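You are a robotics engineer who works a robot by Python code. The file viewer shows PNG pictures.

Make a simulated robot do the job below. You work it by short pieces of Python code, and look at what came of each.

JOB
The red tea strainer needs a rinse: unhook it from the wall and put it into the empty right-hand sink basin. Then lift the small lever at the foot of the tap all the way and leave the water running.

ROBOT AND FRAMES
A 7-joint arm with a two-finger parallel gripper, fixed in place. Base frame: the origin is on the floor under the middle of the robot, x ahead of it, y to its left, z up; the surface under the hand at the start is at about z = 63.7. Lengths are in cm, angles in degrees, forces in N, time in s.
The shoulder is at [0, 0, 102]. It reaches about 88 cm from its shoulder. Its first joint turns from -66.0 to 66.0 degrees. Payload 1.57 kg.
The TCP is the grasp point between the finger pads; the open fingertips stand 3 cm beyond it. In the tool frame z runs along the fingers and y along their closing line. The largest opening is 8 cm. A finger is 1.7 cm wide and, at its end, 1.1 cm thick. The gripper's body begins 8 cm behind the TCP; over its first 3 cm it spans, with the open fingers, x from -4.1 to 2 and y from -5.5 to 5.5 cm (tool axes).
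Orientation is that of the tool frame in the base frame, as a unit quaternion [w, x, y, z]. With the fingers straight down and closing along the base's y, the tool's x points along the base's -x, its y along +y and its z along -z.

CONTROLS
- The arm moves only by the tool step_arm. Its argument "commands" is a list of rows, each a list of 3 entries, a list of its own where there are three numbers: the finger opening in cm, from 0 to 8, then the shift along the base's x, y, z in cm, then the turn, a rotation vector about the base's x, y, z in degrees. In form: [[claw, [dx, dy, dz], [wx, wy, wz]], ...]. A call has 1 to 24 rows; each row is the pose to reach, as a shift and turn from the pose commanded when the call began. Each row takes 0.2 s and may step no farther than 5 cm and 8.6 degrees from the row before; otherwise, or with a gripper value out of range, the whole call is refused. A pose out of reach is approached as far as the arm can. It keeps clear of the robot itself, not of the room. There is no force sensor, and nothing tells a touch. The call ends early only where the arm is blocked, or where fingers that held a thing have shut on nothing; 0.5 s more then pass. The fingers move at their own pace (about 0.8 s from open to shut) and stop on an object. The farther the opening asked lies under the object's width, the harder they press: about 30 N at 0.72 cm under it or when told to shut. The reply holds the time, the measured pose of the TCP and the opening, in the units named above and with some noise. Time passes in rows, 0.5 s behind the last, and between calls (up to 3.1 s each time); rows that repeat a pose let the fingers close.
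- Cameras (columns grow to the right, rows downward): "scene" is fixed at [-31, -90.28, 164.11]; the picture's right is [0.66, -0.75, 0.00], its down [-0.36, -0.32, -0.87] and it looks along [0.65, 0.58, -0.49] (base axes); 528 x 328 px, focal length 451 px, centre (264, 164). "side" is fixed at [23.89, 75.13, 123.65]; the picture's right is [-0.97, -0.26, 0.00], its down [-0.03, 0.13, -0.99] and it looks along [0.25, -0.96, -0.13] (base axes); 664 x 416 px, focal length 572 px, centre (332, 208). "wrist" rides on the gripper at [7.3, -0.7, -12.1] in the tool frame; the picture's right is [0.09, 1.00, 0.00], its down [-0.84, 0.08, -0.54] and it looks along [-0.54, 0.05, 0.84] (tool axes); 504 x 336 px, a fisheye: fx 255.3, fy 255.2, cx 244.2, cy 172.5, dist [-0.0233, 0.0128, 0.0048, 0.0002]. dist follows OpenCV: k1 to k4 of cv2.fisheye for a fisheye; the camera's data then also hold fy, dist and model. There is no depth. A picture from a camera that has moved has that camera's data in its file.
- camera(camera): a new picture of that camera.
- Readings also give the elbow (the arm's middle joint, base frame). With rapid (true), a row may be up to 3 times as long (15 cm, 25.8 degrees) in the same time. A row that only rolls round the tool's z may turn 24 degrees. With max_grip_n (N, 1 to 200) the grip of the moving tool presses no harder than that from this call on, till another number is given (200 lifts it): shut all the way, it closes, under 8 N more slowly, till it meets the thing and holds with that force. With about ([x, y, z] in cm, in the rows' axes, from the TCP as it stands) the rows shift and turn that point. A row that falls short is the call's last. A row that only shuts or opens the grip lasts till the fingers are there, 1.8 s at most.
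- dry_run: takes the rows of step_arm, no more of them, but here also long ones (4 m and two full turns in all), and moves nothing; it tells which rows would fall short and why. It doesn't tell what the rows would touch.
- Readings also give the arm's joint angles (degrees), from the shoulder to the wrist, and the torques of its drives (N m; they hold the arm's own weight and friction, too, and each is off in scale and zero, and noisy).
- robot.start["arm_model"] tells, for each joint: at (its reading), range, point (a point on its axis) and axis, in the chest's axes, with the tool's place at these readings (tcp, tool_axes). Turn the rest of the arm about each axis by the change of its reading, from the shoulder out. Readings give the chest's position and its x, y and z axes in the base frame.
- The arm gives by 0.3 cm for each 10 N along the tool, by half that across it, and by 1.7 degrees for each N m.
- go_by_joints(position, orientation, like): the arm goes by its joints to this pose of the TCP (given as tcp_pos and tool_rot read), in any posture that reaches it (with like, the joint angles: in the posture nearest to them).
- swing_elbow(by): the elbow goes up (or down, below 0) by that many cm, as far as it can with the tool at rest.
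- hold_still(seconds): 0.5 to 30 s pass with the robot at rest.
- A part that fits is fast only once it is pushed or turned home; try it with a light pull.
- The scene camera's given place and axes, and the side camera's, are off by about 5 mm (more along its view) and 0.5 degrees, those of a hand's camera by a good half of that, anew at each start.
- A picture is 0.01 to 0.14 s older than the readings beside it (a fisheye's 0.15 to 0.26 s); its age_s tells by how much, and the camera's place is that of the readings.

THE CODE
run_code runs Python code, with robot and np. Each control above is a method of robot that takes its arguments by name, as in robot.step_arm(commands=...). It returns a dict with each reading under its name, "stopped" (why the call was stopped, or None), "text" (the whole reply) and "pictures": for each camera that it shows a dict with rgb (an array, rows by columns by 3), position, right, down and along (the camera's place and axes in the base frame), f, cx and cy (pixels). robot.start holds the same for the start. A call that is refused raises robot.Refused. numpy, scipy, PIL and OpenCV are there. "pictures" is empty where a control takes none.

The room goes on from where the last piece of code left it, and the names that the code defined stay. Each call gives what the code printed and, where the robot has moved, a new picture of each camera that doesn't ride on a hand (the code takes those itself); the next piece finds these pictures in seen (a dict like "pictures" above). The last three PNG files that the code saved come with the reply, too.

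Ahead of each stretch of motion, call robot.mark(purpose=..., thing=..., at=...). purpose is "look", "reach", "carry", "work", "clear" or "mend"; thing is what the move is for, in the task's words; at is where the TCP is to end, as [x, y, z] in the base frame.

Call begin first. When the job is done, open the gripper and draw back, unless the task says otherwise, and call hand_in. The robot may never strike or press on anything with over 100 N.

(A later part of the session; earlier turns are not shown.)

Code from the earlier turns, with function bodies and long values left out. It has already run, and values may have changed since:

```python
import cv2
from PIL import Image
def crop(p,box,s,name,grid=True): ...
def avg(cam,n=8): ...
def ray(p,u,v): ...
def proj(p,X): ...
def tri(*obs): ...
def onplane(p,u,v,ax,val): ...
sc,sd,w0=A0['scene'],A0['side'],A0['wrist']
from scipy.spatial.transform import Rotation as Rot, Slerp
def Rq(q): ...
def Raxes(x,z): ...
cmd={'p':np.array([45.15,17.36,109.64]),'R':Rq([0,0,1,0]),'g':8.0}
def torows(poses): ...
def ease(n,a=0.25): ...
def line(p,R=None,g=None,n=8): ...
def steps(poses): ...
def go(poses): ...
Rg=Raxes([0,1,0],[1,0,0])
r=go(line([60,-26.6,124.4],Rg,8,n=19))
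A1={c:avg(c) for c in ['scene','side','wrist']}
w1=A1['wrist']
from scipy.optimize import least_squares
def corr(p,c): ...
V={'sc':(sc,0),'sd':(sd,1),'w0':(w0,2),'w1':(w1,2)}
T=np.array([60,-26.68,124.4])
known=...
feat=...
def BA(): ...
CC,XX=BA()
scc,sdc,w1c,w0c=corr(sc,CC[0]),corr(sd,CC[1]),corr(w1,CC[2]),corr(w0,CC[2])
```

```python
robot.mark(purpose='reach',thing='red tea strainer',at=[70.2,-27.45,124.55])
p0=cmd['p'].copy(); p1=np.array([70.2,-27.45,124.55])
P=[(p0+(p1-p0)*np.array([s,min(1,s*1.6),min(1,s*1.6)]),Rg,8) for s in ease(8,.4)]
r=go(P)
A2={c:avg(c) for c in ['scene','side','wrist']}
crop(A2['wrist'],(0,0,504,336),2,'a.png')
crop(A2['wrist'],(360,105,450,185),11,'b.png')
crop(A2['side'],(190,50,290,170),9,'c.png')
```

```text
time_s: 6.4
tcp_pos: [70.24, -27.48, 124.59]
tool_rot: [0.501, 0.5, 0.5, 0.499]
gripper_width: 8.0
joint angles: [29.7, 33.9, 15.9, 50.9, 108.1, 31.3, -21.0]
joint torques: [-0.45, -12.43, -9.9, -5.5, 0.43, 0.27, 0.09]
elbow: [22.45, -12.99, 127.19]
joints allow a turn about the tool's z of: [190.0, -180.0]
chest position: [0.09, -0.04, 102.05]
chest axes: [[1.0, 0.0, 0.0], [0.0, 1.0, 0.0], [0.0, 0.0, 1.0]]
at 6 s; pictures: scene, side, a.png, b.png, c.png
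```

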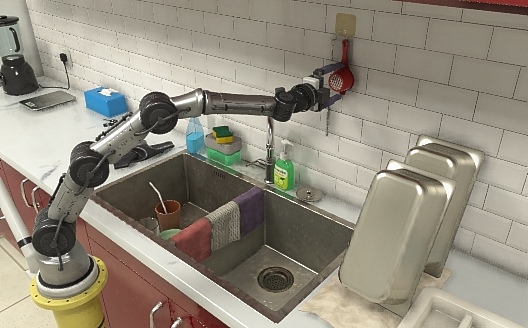

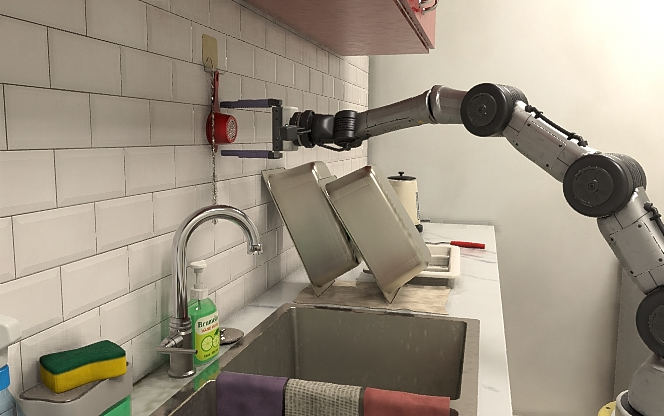

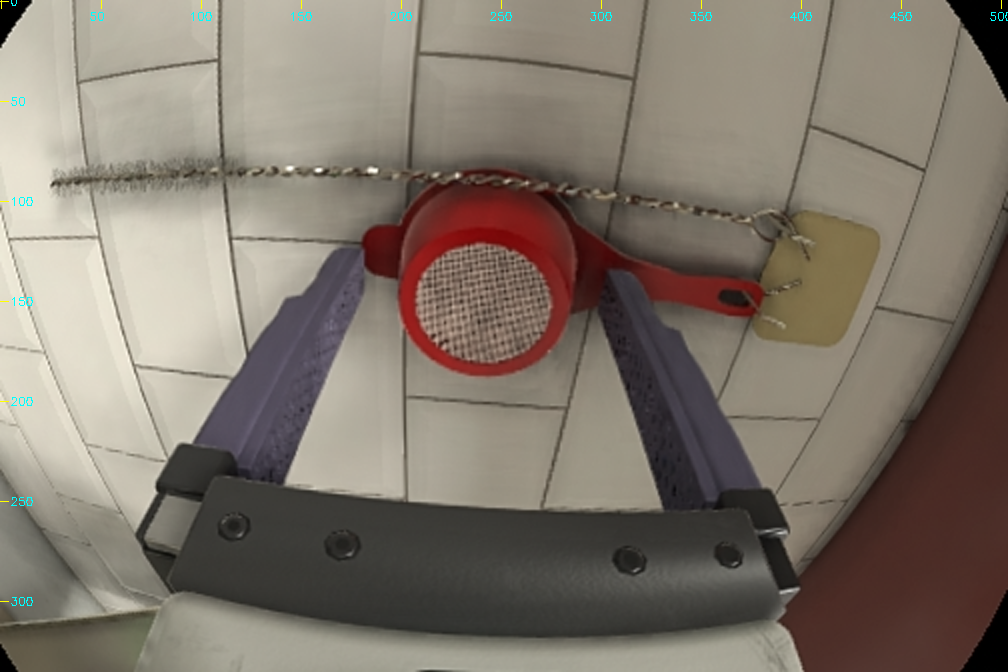

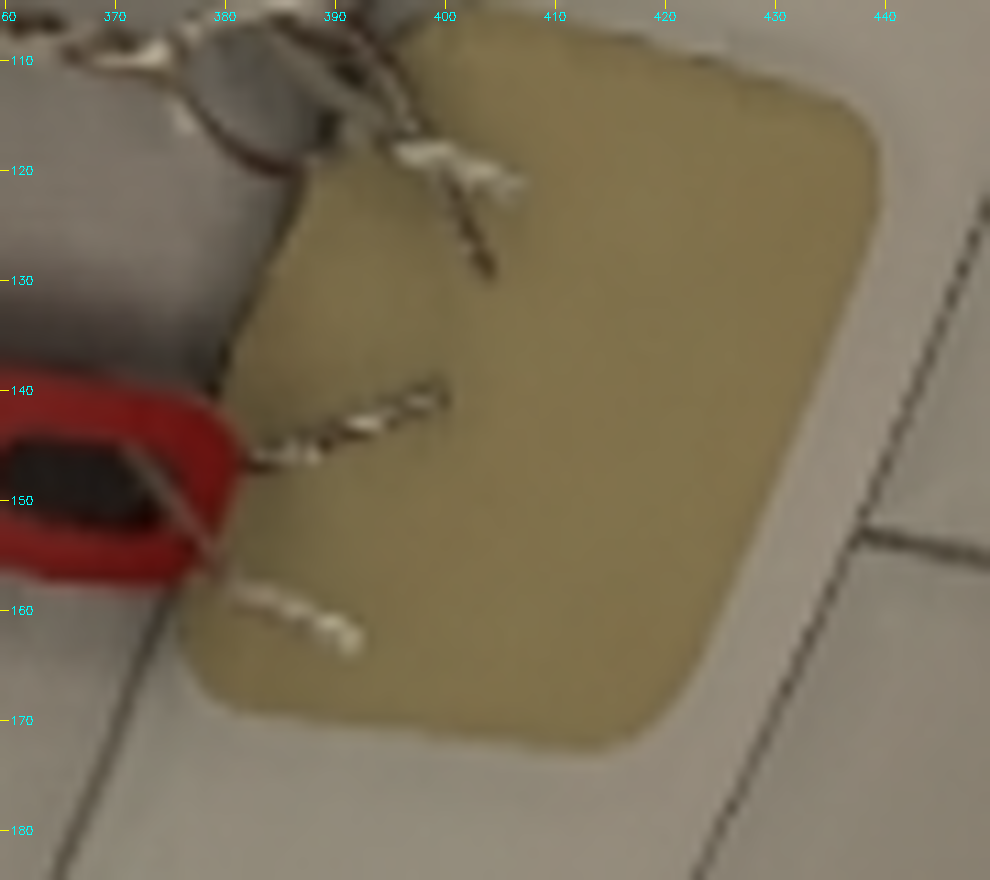

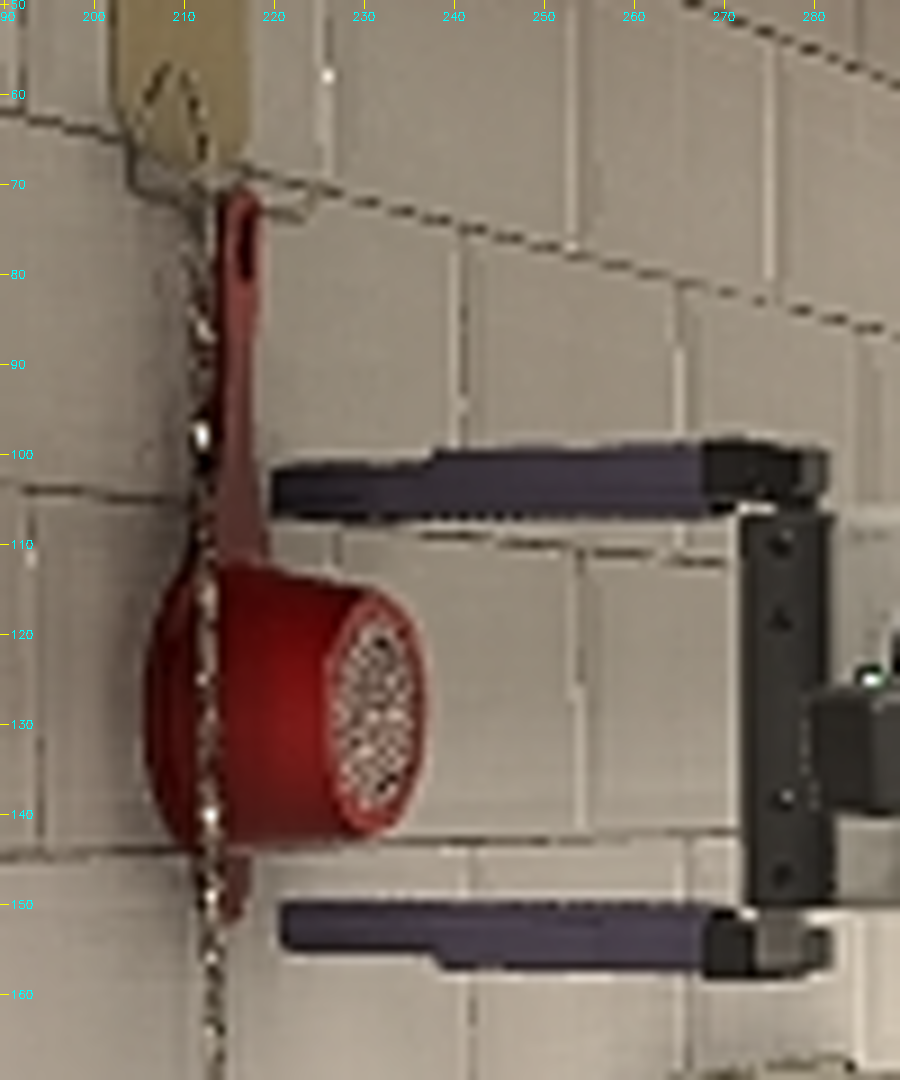

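```python
w2=A2['wrist']; V['w2']=(w2,2)
for n,uv in dict(mesh=(241.3,151),top=(381,149.5),tab=(181,125),brush=(25.5,91.5),hooktip=(392,163),hookbend=(380.5,158),slot0=(375.3,150),slot1=(359,148)).items(): feat[n]['w2']=uv
feat['wire']={'w1':(355.5,108.5),'w2':(400,140.5),'sd':(210,57.5)}
feat['tile']={'w1':(222,34),'w2':(209.5,26.5)}
feat['tile2']={'w1':(214.7,152.5),'w2':(203.7,198)}
T2=np.array([70.21,-27.46,124.56])
known+=[('sd',T2+[3,.85,4],(219.7,107)),('sd',T2+[3,.85,-4],(220.6,149.8))]
CC,XX=BA()
```

```text
[[ 0.1  -0.01 -0.7   0.14  0.36  0.31]
 [ 0.29  0.44  0.22  0.36 -0.13 -0.63]
 [ 0.21  0.   -0.12 -0.39  0.14 -0.47]] rms 0.57
mesh [ 71.25 -27.44 124.48]
top [ 74.08 -27.49 135.56]
tab [ 74.67 -27.55 120.03]
brush [ 73.44 -24.4  106.57]
plate [ 75.11 -26.64 139.01]
ltip [64.23  0.68 91.11]
collar [69.95 -4.88 94.24]
spout [ 60.12 -12.81 103.59]
pump [ 69.95 -10.74 101.63]
plug [ 70.38 -21.06  86.62]
sinkc [ 23.33 -46.4   85.27]
hooktip [ 72.27 -27.59 135.69]
hookbend [ 72.76 -27.58 134.85]
slot0 [ 74.02 -27.55 135.  ]
slot1 [ 74.1  -27.63 133.52]
wire [ 75.01 -26.75 137.86]
tile [ 75.13 -20.47 121.66]
tile2 [ 75.5  -34.8  121.73]
at 6 s; pictures: none, as the robot has not moved
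```

```python
w2c=corr(w2,CC[2])
print('flange',onplane(w2c,243,84,0,74.6),'brush',onplane(w2c,243,89.5,0,73.6))
robot.mark(purpose='reach',thing='red tea strainer',at=[70.2,-27.45,124.55])
r=robot.step_arm(commands=[[0,[0,0,0],[0,0,0]]],max_grip_n=15); cmd['g']=0
print(r['text'])
A3={c:avg(c) for c in ['side','wrist']}
crop(A3['wrist'],(0,0,504,336),2,'a.png')
crop(A3['wrist'],(340,105,430,185),11,'b.png')
crop(A3['side'],(190,50,290,170),9,'c.png')
```

```text
flange [ 74.6  -24.16 124.22] brush [ 73.6  -24.28 124.24]
time_s: 7.8
tcp_pos: [70.26, -27.47, 124.6]
tool_rot: [0.501, 0.5, 0.5, 0.499]
gripper_width: 5.5
joint angles: [29.7, 33.9, 15.8, 50.9, 108.0, 31.3, -21.0]
joint torques: [-0.05, -12.94, -9.24, -4.83, 0.46, 0.4, 0.05]
elbow: [22.45, -12.99, 127.19]
joints allow a turn about the tool's z of: [190.0, -180.0]
chest position: [0.09, -0.04, 102.05]
chest axes: [[1.0, 0.0, 0.0], [0.0, 1.0, 0.0], [0.0, 0.0, 1.0]]
at 8 s; pictures: scene, side, a.png, b.png, c.png
```

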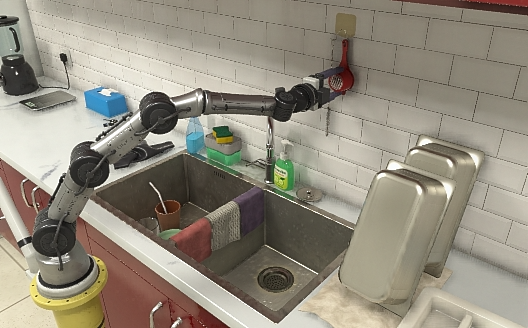

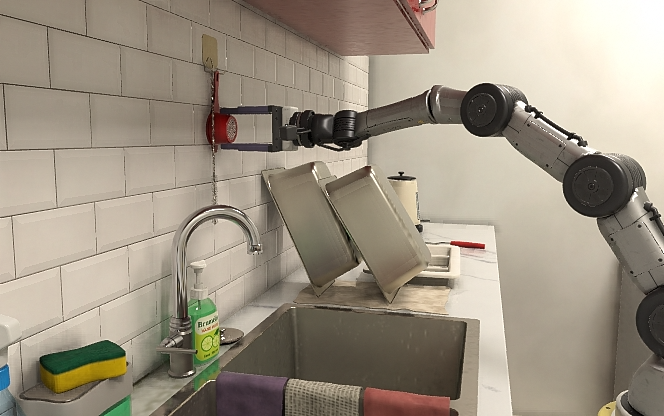

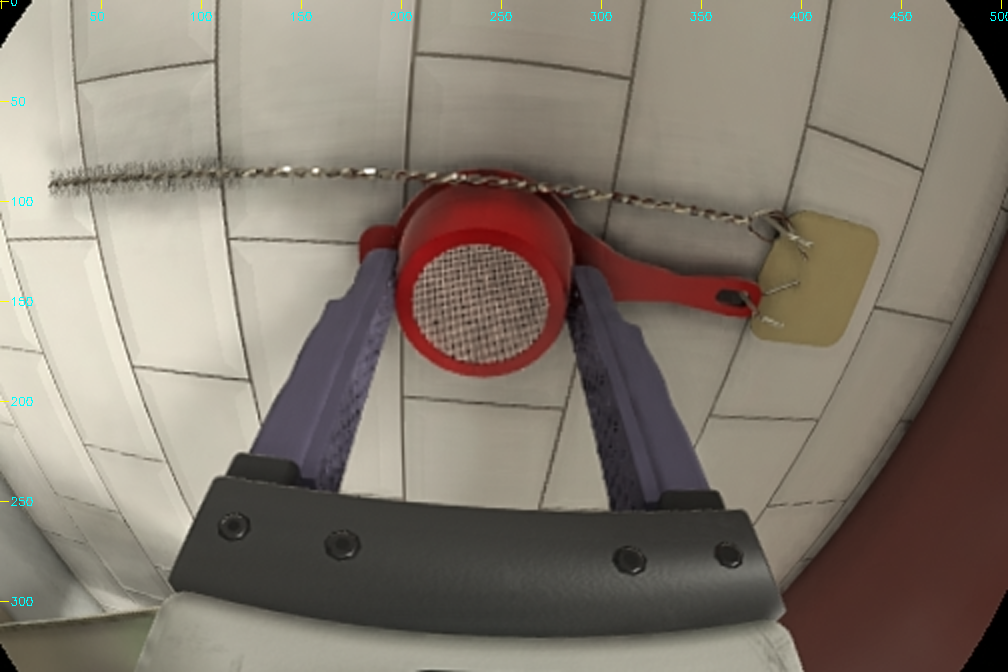

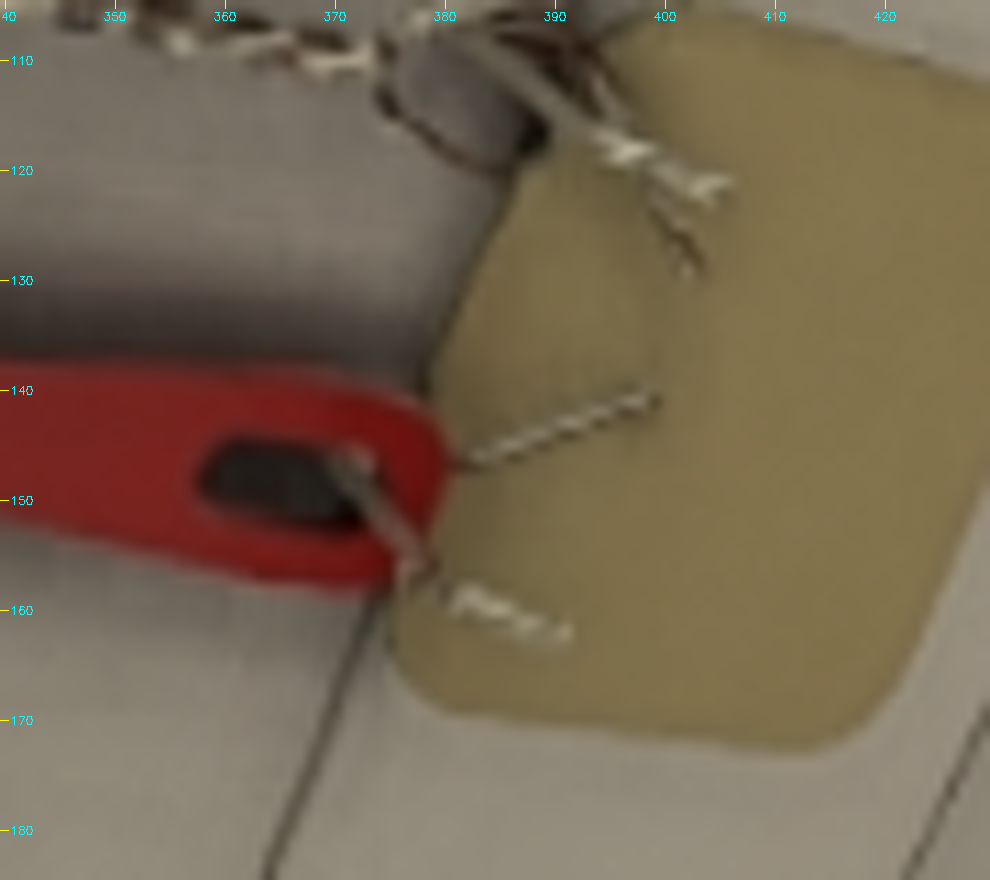

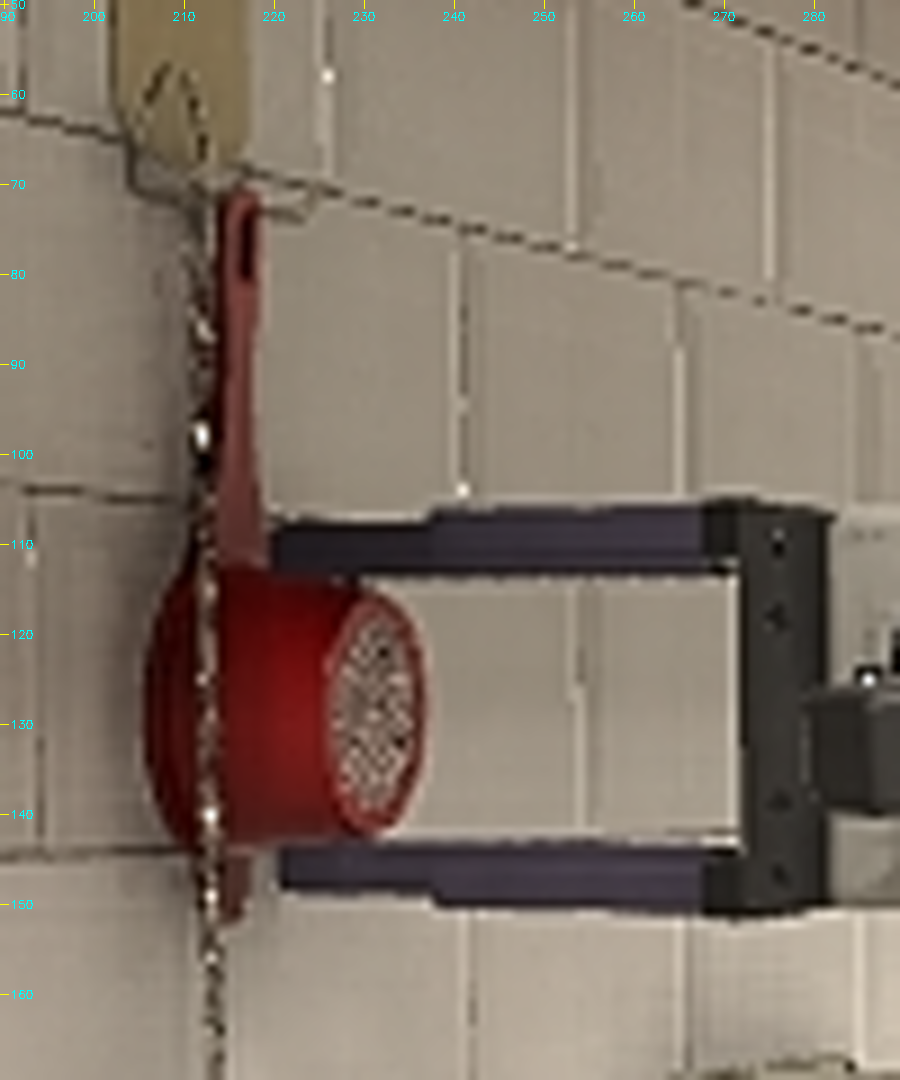

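```python
G=cmd['p'].copy(); slot=np.array([0,-0.1,9.7])
def unh(dx,dz,ang,dy=0):
    Rr=Rot.from_rotvec([ang,0,0],degrees=True)
    return (G+slot+[dx,dy,dz]-Rr.apply(slot),Rr*Rg,0)
P=[unh(-.05,.2,-1),unh(-.15,.6,-2.8),unh(-.35,.92,-4.2),unh(-.7,1.03,-4.5),unh(-1.1,1.03,-4.5)]
robot.mark(purpose='carry',thing='red tea strainer',at=[float(a) for a in unh(-4,1.03,-4.5)[0]])
r=go(P)
A4={c:avg(c) for c in ['side','wrist']}
crop(A4['wrist'],(0,0,504,336),2,'a.png')
crop(A4['wrist'],(340,105,430,185),11,'b.png')
crop(A4['side'],(195,50,235,90),22,'c.png')
```

```text
time_s: 9.0
tcp_pos: [69.0, -28.25, 125.65]
tool_rot: [0.52, 0.481, 0.52, 0.478]
gripper_width: 5.5
joint angles: [31.0, 32.7, 15.6, 51.3, 105.3, 32.2, -22.6]
joint torques: [0.0, -12.22, -9.92, -4.91, 0.46, 0.42, -0.01]
elbow: [22.04, -13.21, 127.69]
joints allow a turn about the tool's z of: [190.0, -180.0]
chest position: [0.09, -0.04, 102.05]
chest axes: [[1.0, 0.0, 0.0], [0.0, 1.0, 0.0], [0.0, 0.0, 1.0]]
at 9 s; pictures: scene, side, a.png, b.png, c.png
```

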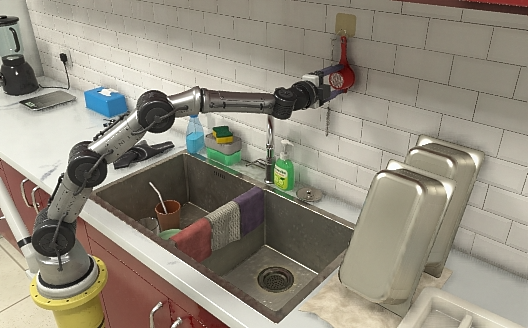

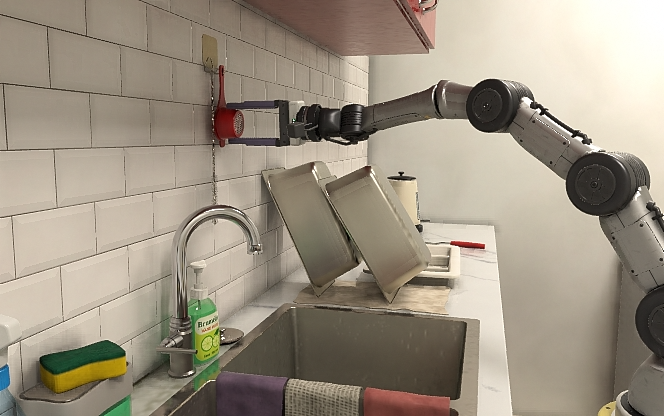

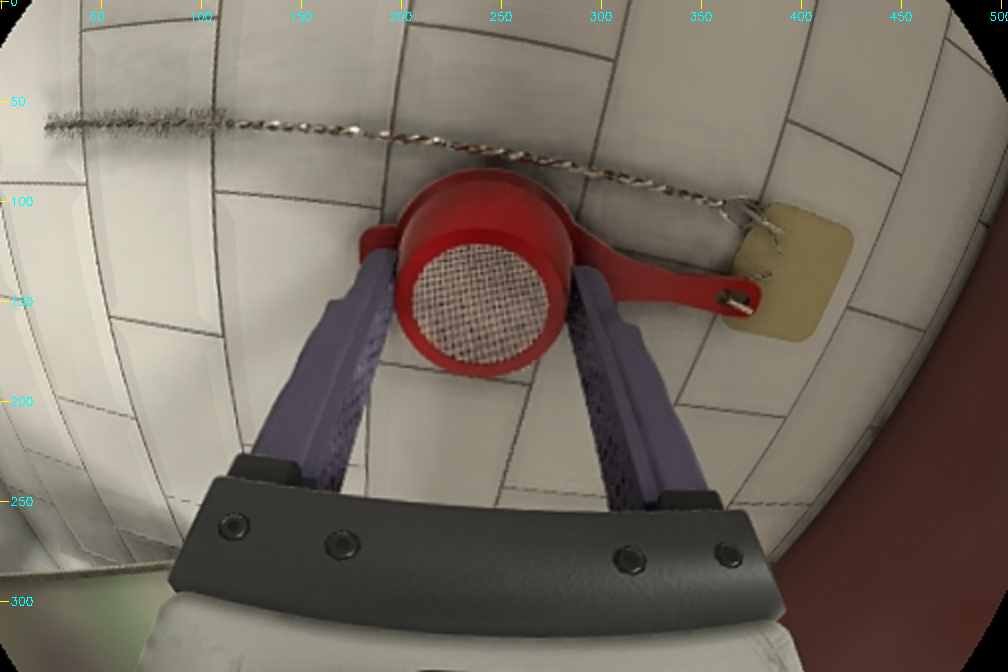

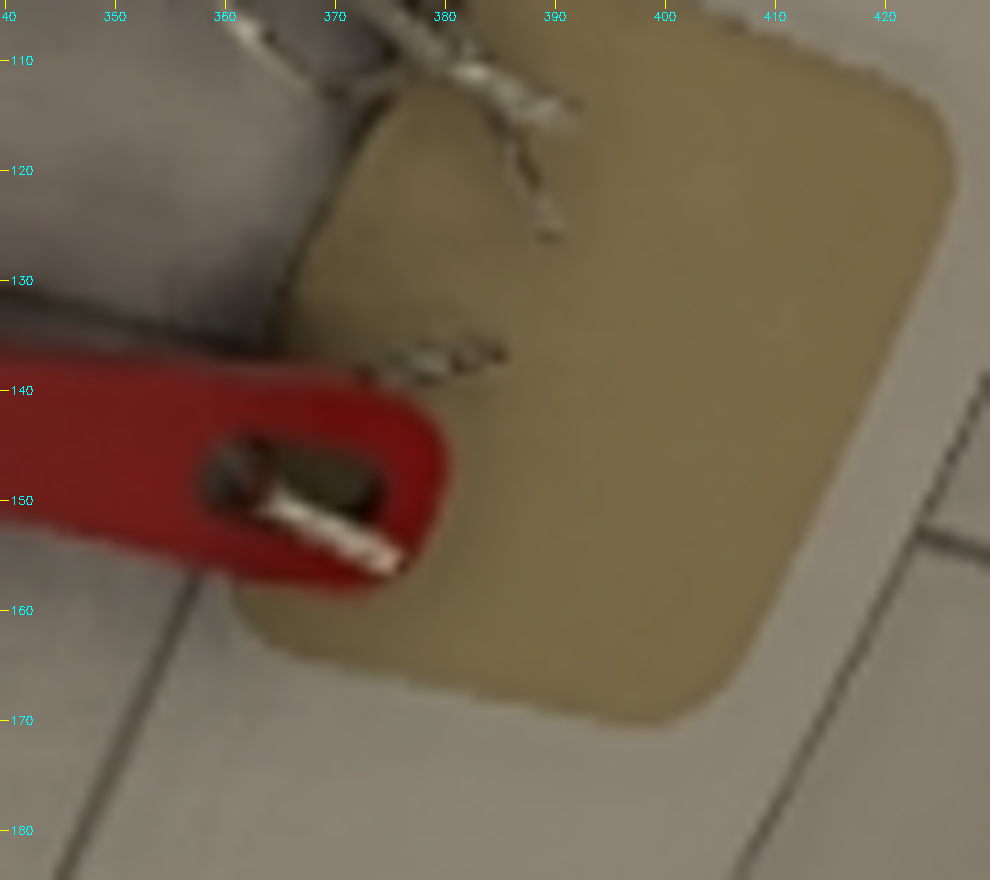

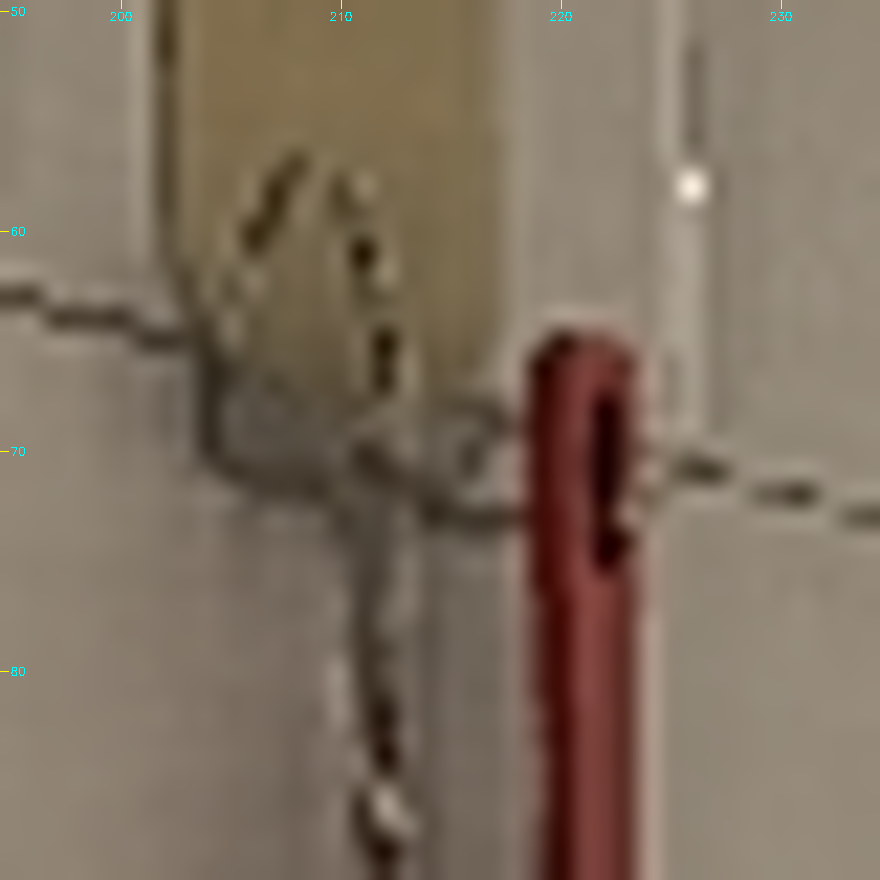

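```python
P=[unh(-1.4,1.08,-4.5),unh(-1.9,1.17,-4.5),unh(-2.6,1.25,-4.5),unh(-3.8,1.3,-4.5),unh(-5,1.3,-4.5)]
robot.mark(purpose='carry',thing='red tea strainer',at=[float(a) for a in P[-1][0]])
r=go(P)
A5={c:avg(c) for c in ['side','wrist']}
crop(A5['wrist'],(0,0,504,336),2,'a.png')
crop(A5['side'],(190,50,290,170),7,'c.png')
scc,sdc,w0c=corr(sc,CC[0]),corr(sd,CC[1]),corr(w0,CC[2])
for n,uv in dict(fr=(275,311),bl=(264,189),br=(353,229),fl=(195,262)).items(): print(n,onplane(scc,*uv,2,85))
for uv in [(257,279),(294,279),(275,266),(275,292)]: print('drain',onplane(scc,*uv,2,63.7))
for uv in [(296,306),(467,321)]: print('rim',onplane(sdc,*uv,2,85))
```

```text
time_s: 10.5
tcp_pos: [65.25, -28.2, 125.93]
tool_rot: [0.519, 0.481, 0.52, 0.478]
gripper_width: 5.5
joint angles: [33.1, 24.0, 21.0, 58.5, 109.5, 35.4, -28.1]
joint torques: [-0.31, -10.94, -9.63, -5.47, 0.51, 0.5, 0.02]
elbow: [19.14, -12.25, 129.92]
joints allow a turn about the tool's z of: [200.0, -180.0]
chest position: [0.09, -0.04, 102.05]
chest axes: [[1.0, 0.0, 0.0], [0.0, 1.0, 0.0], [0.0, 0.0, 1.0]]
fr [ 26.12 -43.85  85.  ]
bl [64.14 -7.4  85.  ]
br [ 64.59 -41.13  85.  ]
fl [ 25.21 -17.34  85.  ]
drain [ 47.92 -18.54  63.7 ]
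drain [ 55.59 -27.38  63.7 ]
drain [ 56.29 -18.98  63.7 ]
drain [ 47.34 -26.44  63.7 ]
rim [ 63.68 -44.64  85.  ]
rim [ 25.91 -44.97  85.  ]
at 10 s; pictures: scene, side, a.png, c.png
```

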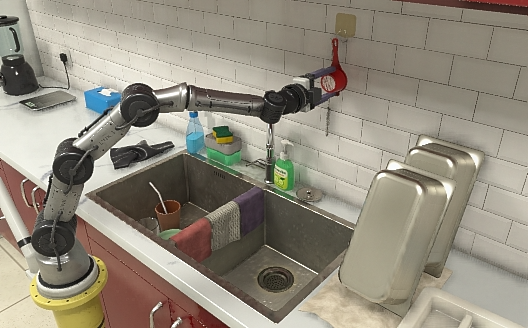

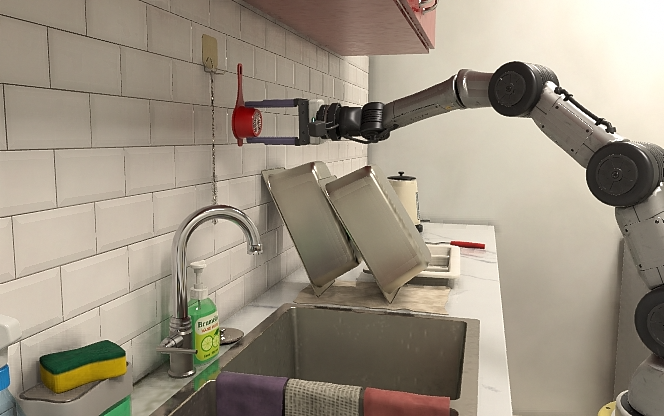

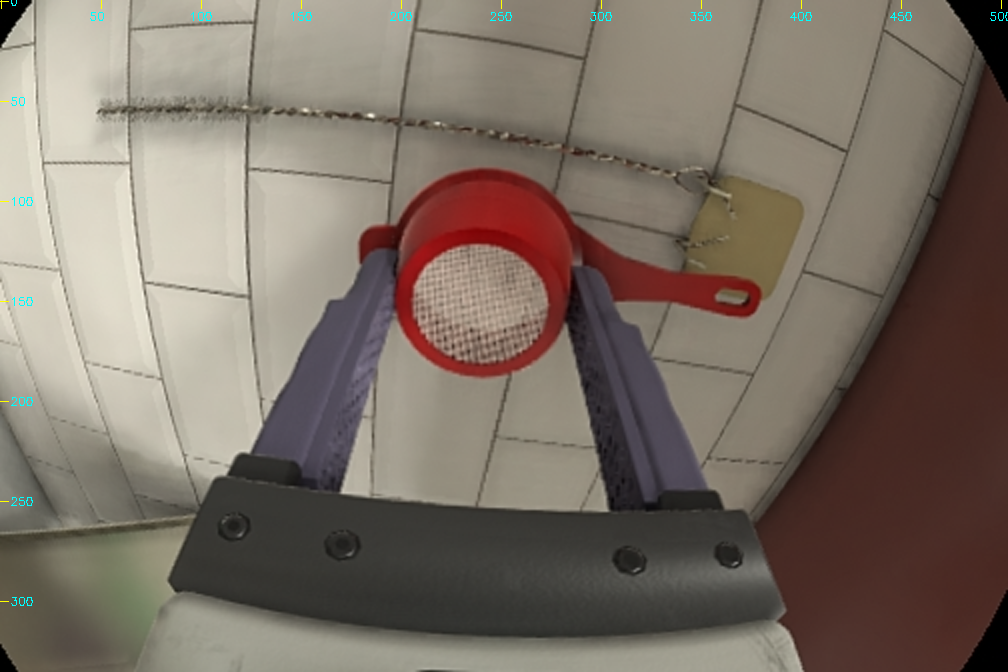

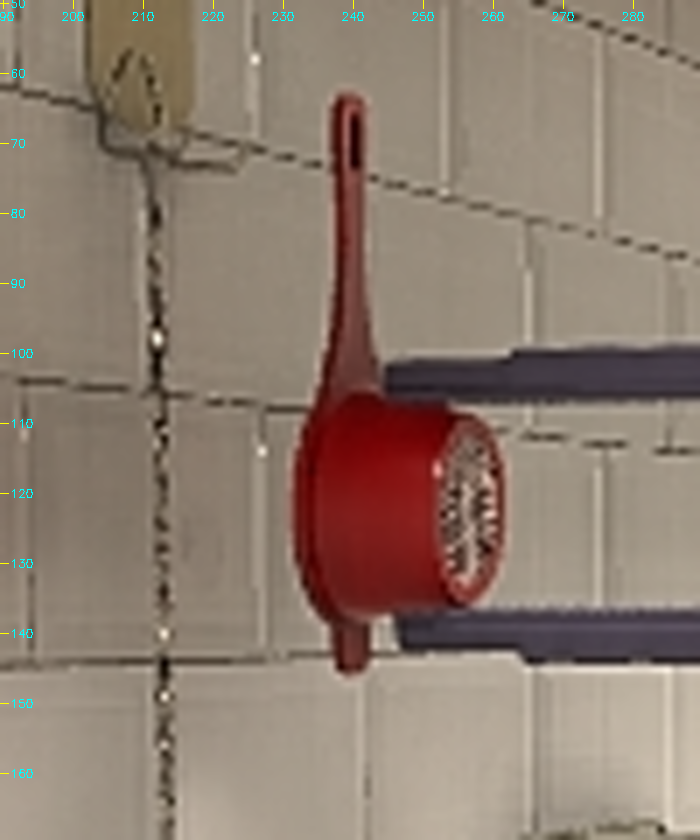

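```python
def bez(C,R1,g,n,rot=(0,1),a=.25):
    C=np.array([cmd['p']]+list(C),float); t=np.linspace(0,1,300)[:,None]
    B=(1-t)**3*C[0]+3*(1-t)**2*t*C[1]+3*(1-t)*t**2*C[2]+t**3*C[3]
    L=np.r_[0,np.cumsum(np.linalg.norm(np.diff(B,axis=0),axis=1))];L/=L[-1]
    sl=Slerp([0,1],Rot.concatenate([cmd['R'],R1])); out=[]
    for s in ease(n,a):
        p=np.array([np.interp(s,L,B[:,i]) for i in range(3)])
        u=np.clip((s-rot[0])/(rot[1]-rot[0]),0,1)
        out.append((p,sl(u),g(s) if callable(g) else g))
    return out
# tap as points
base=np.array([70,-4.9]); tip=np.array([60.1,-12.8]); mid=(base+tip)/2; rad=np.linalg.norm(base-tip)/2
tap=np.array([[*base,z] for z in np.arange(85,104.5,1)]+[[*(mid+(base-mid)*np.cos(a)),104.5+rad*np.sin(a)] for a in np.linspace(0,np.pi,20)]+[[*tip,103.3]])
hand=np.array([[x,y,z] for x in (-4.1,2) for y in (-5.5,0,5.5) for z in (-8,-11,-14)]+[[x,y,z] for x in (6,10.5) for y in (-3,2) for z in (-11,-15)]+[[0,y,z] for y in (-4,4) for z in (3,-2)]+[[x,y,-22] for x in (-4,4) for y in (-4,4)])
strn=np.array([[0,11,4.3],[0,7,4.3],[0,-4.5,4.9],[3.3,0,4.7],[-3.3,0,4.7]])
def clear(P,pts):
    for p,R,g in P:
        W=p+R.apply(pts); d=np.linalg.norm(W[:,None]-tap[None],axis=2).min(); low=W[W[:,2]<88]
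        print(np.round(p,1),'tap',round(d,1),'xmax',W[:,0].max().round(1),'low',(low.min(0).round(1),low.max(0).round(1)) if len(low) else '')
Rp=Raxes([-1,1,0],[0,0,-1])
P=bez([[50,-28,125],[41,-23,112],[41,-22,76]],Rp,0,23,rot=(0.0,.8))
print(steps(P)); clear(P,np.r_[hand,strn])
print(robot.dry_run(commands=torows(P+[([41,-22,68.5],Rp,0)]))['text'])
print(proj(w0c,[45.13,17.34,63.7]))
```

```text
(np.float64(3.2832338684555813), np.float64(6.434336129372188))
[ 64.7 -28.2 125.8] tap 16.6 xmax 69.6 low 
[ 63.4 -28.2 125.7] tap 17.7 xmax 68.3 low 
[ 61.4 -28.1 125.4] tap 19.3 xmax 66.9 low 
[ 58.8 -27.8 124.6] tap 18.9 xmax 65.1 low 
[ 56.  -27.5 123.4] tap 17.4 xmax 63.1 low 
[ 53.3 -27.  121.6] tap 16.1 xmax 61.1 low 
[ 51.  -26.4 119.3] tap 15.1 xmax 59.5 low 
[ 49.  -25.9 116.8] tap 14.5 xmax 58.0 low 
[ 47.3 -25.4 114. ] tap 14.3 xmax 56.7 low 
[ 46.  -24.9 111. ] tap 11.5 xmax 55.7 low 
[ 44.8 -24.4 108. ] tap 9.3 xmax 54.7 low 
[ 43.9 -24.  104.9] tap 8.2 xmax 53.8 low 
[ 43.2 -23.7 101.7] tap 8.4 xmax 52.9 low 
[ 42.6 -23.3  98.5] tap 10.4 xmax 52.0 low 
[ 42.1 -23.   95.2] tap 13.7 xmax 51.1 low 
[ 41.7 -22.8  92. ] tap 16.0 xmax 50.2 low (array([ 39. , -25.6,  86.6]), array([ 44.5, -20.2,  87.5]))
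[ 41.4 -22.6  88.7] tap 15.0 xmax 49.3 low (array([ 38.3, -25.7,  83.8]), array([ 49.3, -14.8,  85.8]))
[ 41.2 -22.4  85.5] tap 15.3 xmax 49.0 low (array([ 38.1, -25.6,  80.6]), array([ 49. , -14.6,  87.5]))
[ 41.1 -22.2  82.4] tap 16.3 xmax 48.9 low (array([ 37.9, -25.4,  77.5]), array([ 48.9, -14.5,  84.4]))
[ 41.  -22.1  79.7] tap 16.4 xmax 48.8 low (array([ 35.7, -28.9,  74.8]), array([ 48.8, -14.3,  87.7]))
[ 41.  -22.1  77.7] tap 16.7 xmax 48.8 low (array([ 35.7, -28.8,  72.8]), array([ 48.8, -14.3,  85.7]))
[ 41.  -22.   76.4] tap 17.0 xmax 48.8 low (array([ 31.5, -28.8,  71.5]), array([ 48.8, -13.2,  87.4]))
[ 41. -22.  76.] tap 17.1 xmax 48.8 low (array([ 31.5, -28.8,  71.1]), array([ 48.8, -13.2,  87. ]))
every row is in reach
[244.05845816  57.81389342]
at 10 s; pictures: scene, side
```

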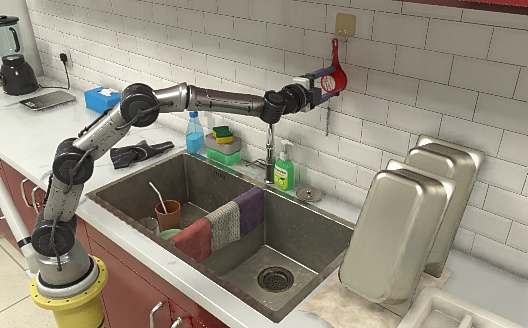

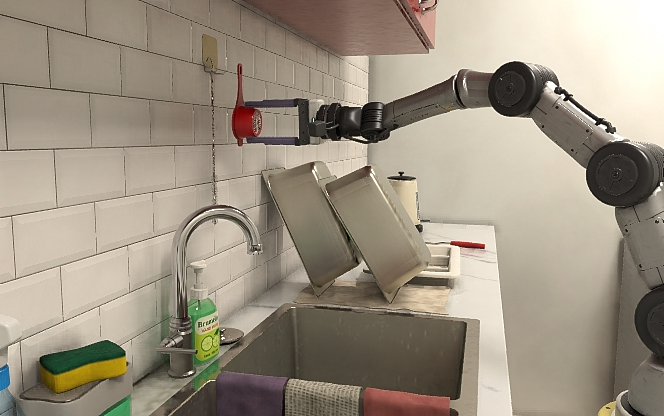

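```python
P=bez([[50,-28,125],[41,-24,112],[41,-22.7,74]],Rp,0,23,rot=(0.0,.8))
robot.mark(purpose='carry',thing='red tea strainer',at=[41,-22.7,68.6])
r=go(P)
A6={c:avg(c) for c in ['scene','side','wrist']}
crop(A6['wrist'],(0,0,504,336),2,'a.png')
crop(A6['scene'],(170,160,380,328),5,'c.png')
```

```text
time_s: 15.4
tcp_pos: [41.01, -22.59, 73.94]
tool_rot: [0.0, 0.384, 0.923, -0.001]
gripper_width: 5.48
joint angles: [28.9, 39.2, 30.8, 80.5, -0.3, 29.4, 16.5]
joint torques: [-0.29, -10.98, -7.59, -2.81, 0.03, 0.12, 0.06]
elbow: [26.32, -14.53, 120.06]
joints allow a turn about the tool's z of: [150.0, -180.0]
chest position: [0.09, -0.04, 102.05]
chest axes: [[1.0, 0.0, 0.0], [0.0, 1.0, 0.0], [0.0, 0.0, 1.0]]
at 15 s; pictures: scene, side, a.png, c.png
```

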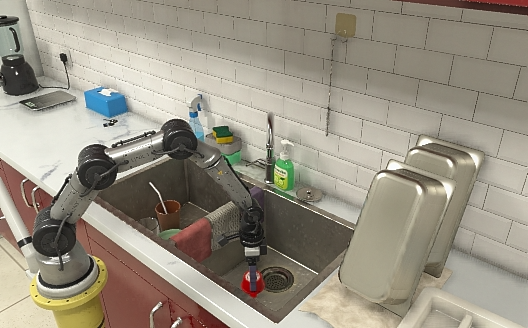

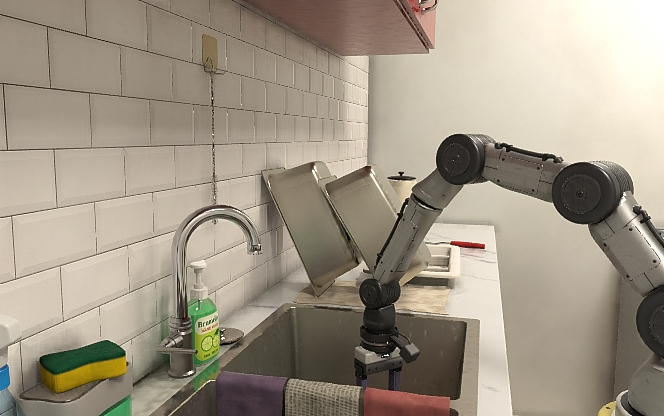

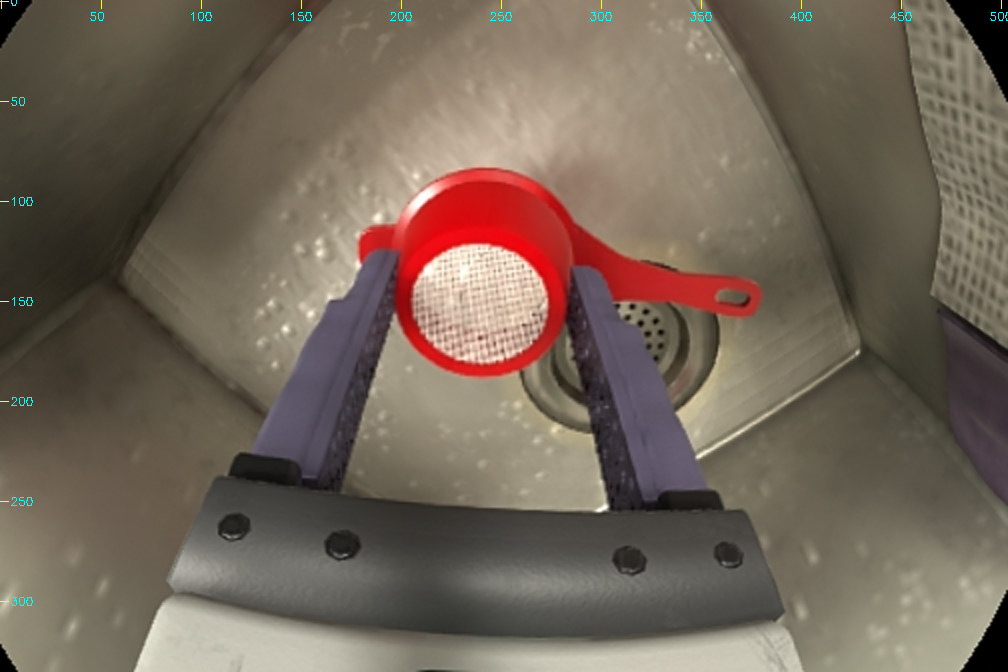

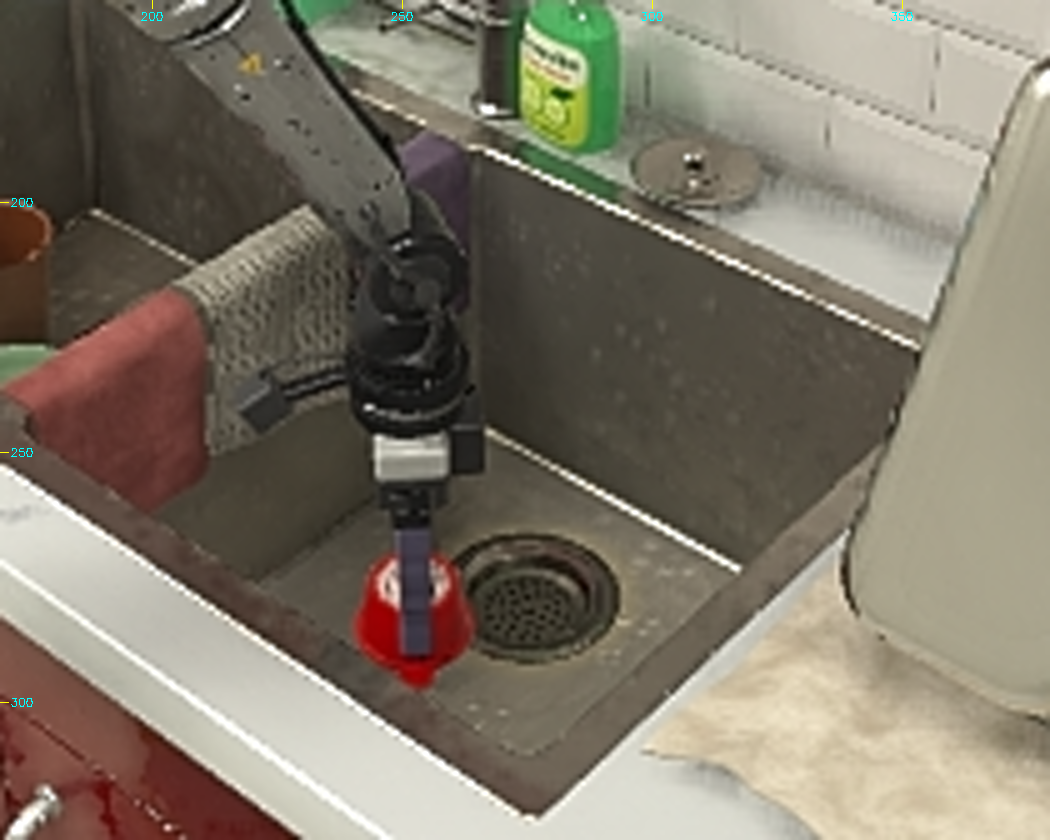

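```python
w6c=corr(A6['wrist'],CC[2])
print('corner',tri((w6c,429,175),(scc,265,244.5)))
obs=[(w6c,uv) for uv in [(359.5,167),(354,189),(340,204.5),(292,215.5),(272,206),(260,185),(328,131)]]+[(scc,uv) for uv in [(257,279),(293.7,279),(275,266),(275,292)]]+[(w0c,uv) for uv in [(73.5,84),(92,62),(93,104.5),(79,68),(79,98)]]
def f(x):
    return [np.linalg.norm((lambda o,d:o+d*(x[2]-o[2])/d[2])(*ray(p,*uv))[:2]-x[:2])-x[3] for p,uv in obs]
s=least_squares(f,[51,-23,63.7,5.7]);print(s.x,np.round(s.fun,2))
```

```text
corner (array([63.35, -8.51, 62.76]), [0.01, 0.01])
[ 52.44808253 -22.25716671  63.03018535   5.91158906] [ 0.01  0.1   0.09 -0.06 -0.08 -0.07  0.06 -0.12 -0.01 -0.11  0.02  0.12
  0.13 -0.12 -0.09  0.13]
at 15 s; pictures: none, as the robot has not moved
```

```python
robot.mark(purpose='carry',thing='red tea strainer',at=[41,-22.7,68.3])
r=go(line([41,-22.7,68.3],n=6))
A7={c:avg(c) for c in ['wrist']}
w7c=corr(A7['wrist'],CC[2])
crop(A7['wrist'],(0,0,504,336),2,'a.png')
def ortho(p,z,xr,yr,res=.1):
    xs=np.arange(*xr,res);ys=np.arange(*yr,res);X,Y=np.meshgrid(xs,ys)
    uv=proj(p,np.c_[X.ravel(),Y.ravel(),np.full(X.size,z)]).astype(np.float32)
    return cv2.remap(p['rgb'],uv[:,0].reshape(X.shape),uv[:,1].reshape(X.shape),cv2.INTER_LINEAR)
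def hp(a):
    g=a.astype(np.float32).mean(2);return cv2.GaussianBlur(g,(0,0),1)-cv2.GaussianBlur(g,(0,0),6)
for xr,yr in [((31,38),(-35,-29)),((30,36),(-24,-14)),((50,58),(-24,-18))]:
    zs=np.arange(61.5,65.5,.1); c=[np.corrcoef(hp(ortho(w6c,z,xr,yr)).ravel(),hp(ortho(w7c,z,xr,yr)).ravel())[0,1] for z in zs]
    print(xr,yr,zs[np.argmax(c)].round(2),np.max(c).round(2))
Image.fromarray(np.vstack([crop(A6['wrist'],(170,75,400,195),4,None),crop(A7['wrist'],(170,75,400,195),4,None)])).save('b.png')
```

```text
time_s: 16.9
tcp_pos: [41.0, -22.64, 68.43]
tool_rot: [0.0, 0.384, 0.923, -0.003]
gripper_width: 5.5
joint angles: [28.7, 46.3, 32.4, 76.3, -0.8, 25.1, 17.3]
joint torques: [-0.21, -10.3, -6.61, -2.07, -0.06, -0.3, 0.01]
elbow: [27.68, -15.33, 115.74]
joints allow a turn about the tool's z of: [150.0, -180.0]
chest position: [0.09, -0.04, 102.05]
chest axes: [[1.0, 0.0, 0.0], [0.0, 1.0, 0.0], [0.0, 0.0, 1.0]]
(31, 38) (-35, -29) 63.2 0.97
(30, 36) (-24, -14) 64.7 -0.11
(50, 58) (-24, -18) 62.4 0.76
at 17 s; pictures: scene, side, a.png, b.png
```

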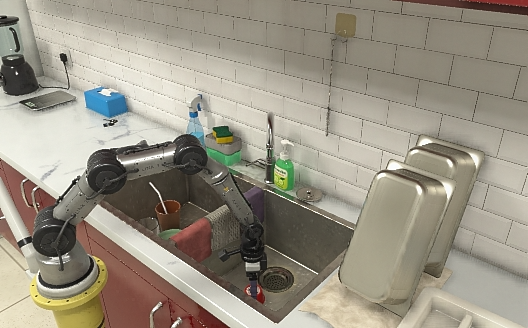

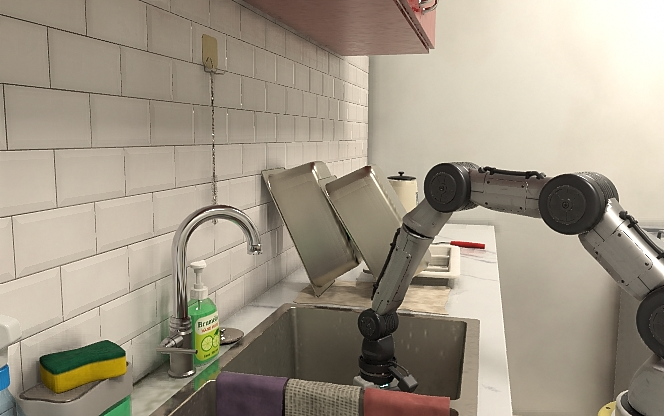

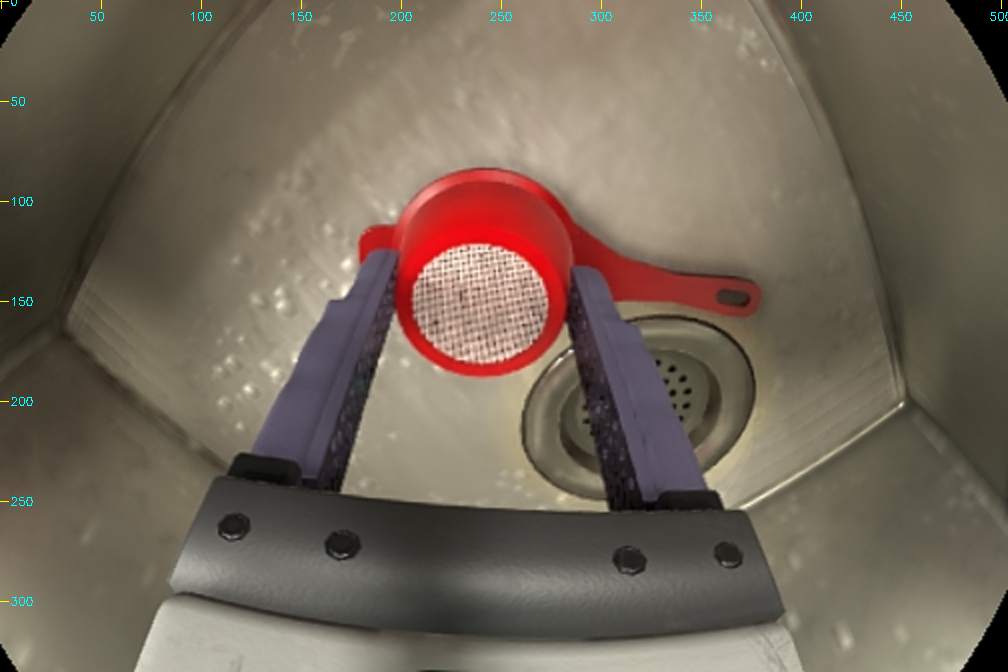

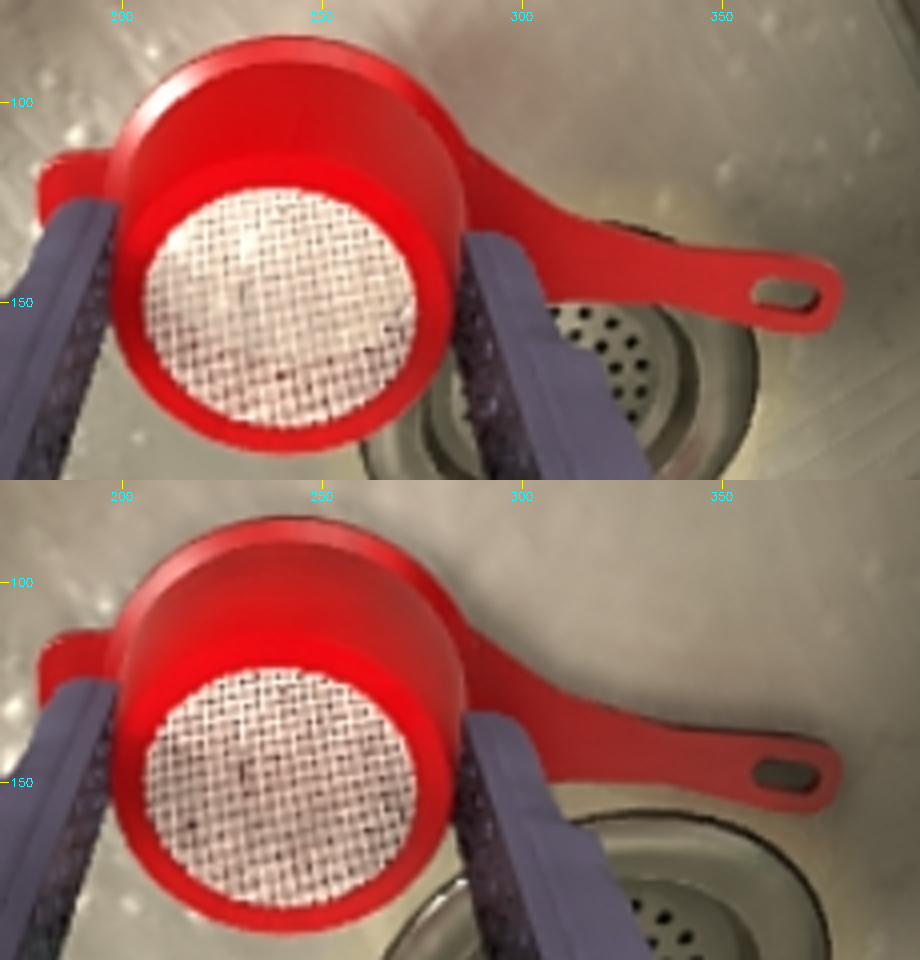

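```python
robot.mark(purpose='clear',thing='red tea strainer',at=[41,-22.7,78])
P=[(cmd['p'].copy(),Rp,7.5)]+line([41,-22.7,78],g=7.5,n=5)
r=go(P)
A8={c:avg(c,4) for c in ['wrist']}
crop(A8['wrist'],(0,0,504,336),2,'a.png')
def Rpitch(a):
    a=np.radians(a); return Raxes([-np.sin(a),0,-np.cos(a)],[np.cos(a),0,-np.sin(a)])
Rl=Rpitch(35)
PL=bez([[41,-22.7,99],[46,-7,102],[58,0.7,96.1]],Rl,lambda s:7.5-4.5*min(1,s*1.3),17,rot=(.15,1))
print(steps(PL)); clear(PL,hand)
print(robot.dry_run(commands=torows(PL+[([63.3,.7,92.4],Rl,3),([68.3,.7,97.4],Rl,3)]))['text'])
print('caddy',tri((scc,241,139),(sdc,131,362)), onplane(w0c,199,235,2,96),onplane(w0c,204,200,2,85))
```

```text
time_s: 18.8
tcp_pos: [40.9, -22.65, 78.01]
tool_rot: [0.003, 0.384, 0.923, 0.002]
gripper_width: 7.51
joint angles: [28.9, 34.5, 29.6, 82.4, 0.2, 33.4, 16.1]
joint torques: [0.04, -10.9, -7.71, -2.94, -0.04, 0.18, 0.04]
elbow: [24.79, -13.77, 122.81]
joints allow a turn about the tool's z of: [150.0, -180.0]
chest position: [0.09, -0.04, 102.05]
chest axes: [[1.0, 0.0, 0.0], [0.0, 1.0, 0.0], [0.0, 0.0, 1.0]]
(np.float64(3.091149636271746), np.float64(5.914188771053042))
[ 41.  -22.7  78.6] tap 16.9 xmax 47.8 low (array([ 35.7, -29.5,  75.6]), array([ 47.8, -17.4,  86.6]))
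[ 41.  -22.6  80.2] tap 16.7 xmax 47.8 low (array([ 38.2, -25.5,  77.2]), array([ 43.8, -19.8,  82.2]))
[ 41.1 -22.4  82.7] tap 16.3 xmax 47.9 low (array([ 38.3, -25.2,  79.7]), array([ 43.9, -19.6,  84.7]))
[ 41.3 -21.9  85.6] tap 15.1 xmax 47.8 low (array([ 38.5, -24.8,  82.6]), array([ 44.1, -19. ,  87.6]))
[ 41.6 -21.   88.5] tap 14.7 xmax 47.4 low (array([ 39.4, -24.2,  85.4]), array([ 44.5, -18.1,  85.7]))
[ 42.1 -19.7  91.3] tap 14.1 xmax 47.1 low 
[ 42.9 -18.   93.8] tap 13.3 xmax 47.0 low 
[ 43.9 -15.9  95.8] tap 13.0 xmax 47.1 low 
[ 45.2 -13.5  97.3] tap 13.2 xmax 48.1 low 
[ 46.7 -11.   98.3] tap 13.8 xmax 49.6 low 
[48.5 -8.5 98.7] tap 13.3 xmax 51.3 low 
[50.4 -6.1 98.7] tap 11.6 xmax 53.1 low 
[52.4 -3.8 98.3] tap 10.8 xmax 55.1 low 
[54.5 -1.9 97.6] tap 10.8 xmax 57.2 low 
[56.4 -0.4 96.9] tap 10.4 xmax 58.9 low 
[57.6  0.4 96.3] tap 10.1 xmax 60.1 low 
[58.   0.7 96.1] tap 9.7 xmax 60.5 low 
every row is in reach
caddy (array([70.28,  9.57, 93.87]), [1.86, 1.86]) [66.28 12.79 96.  ] [68.54 12.19 85.  ]
at 19 s; pictures: scene, side, a.png
```

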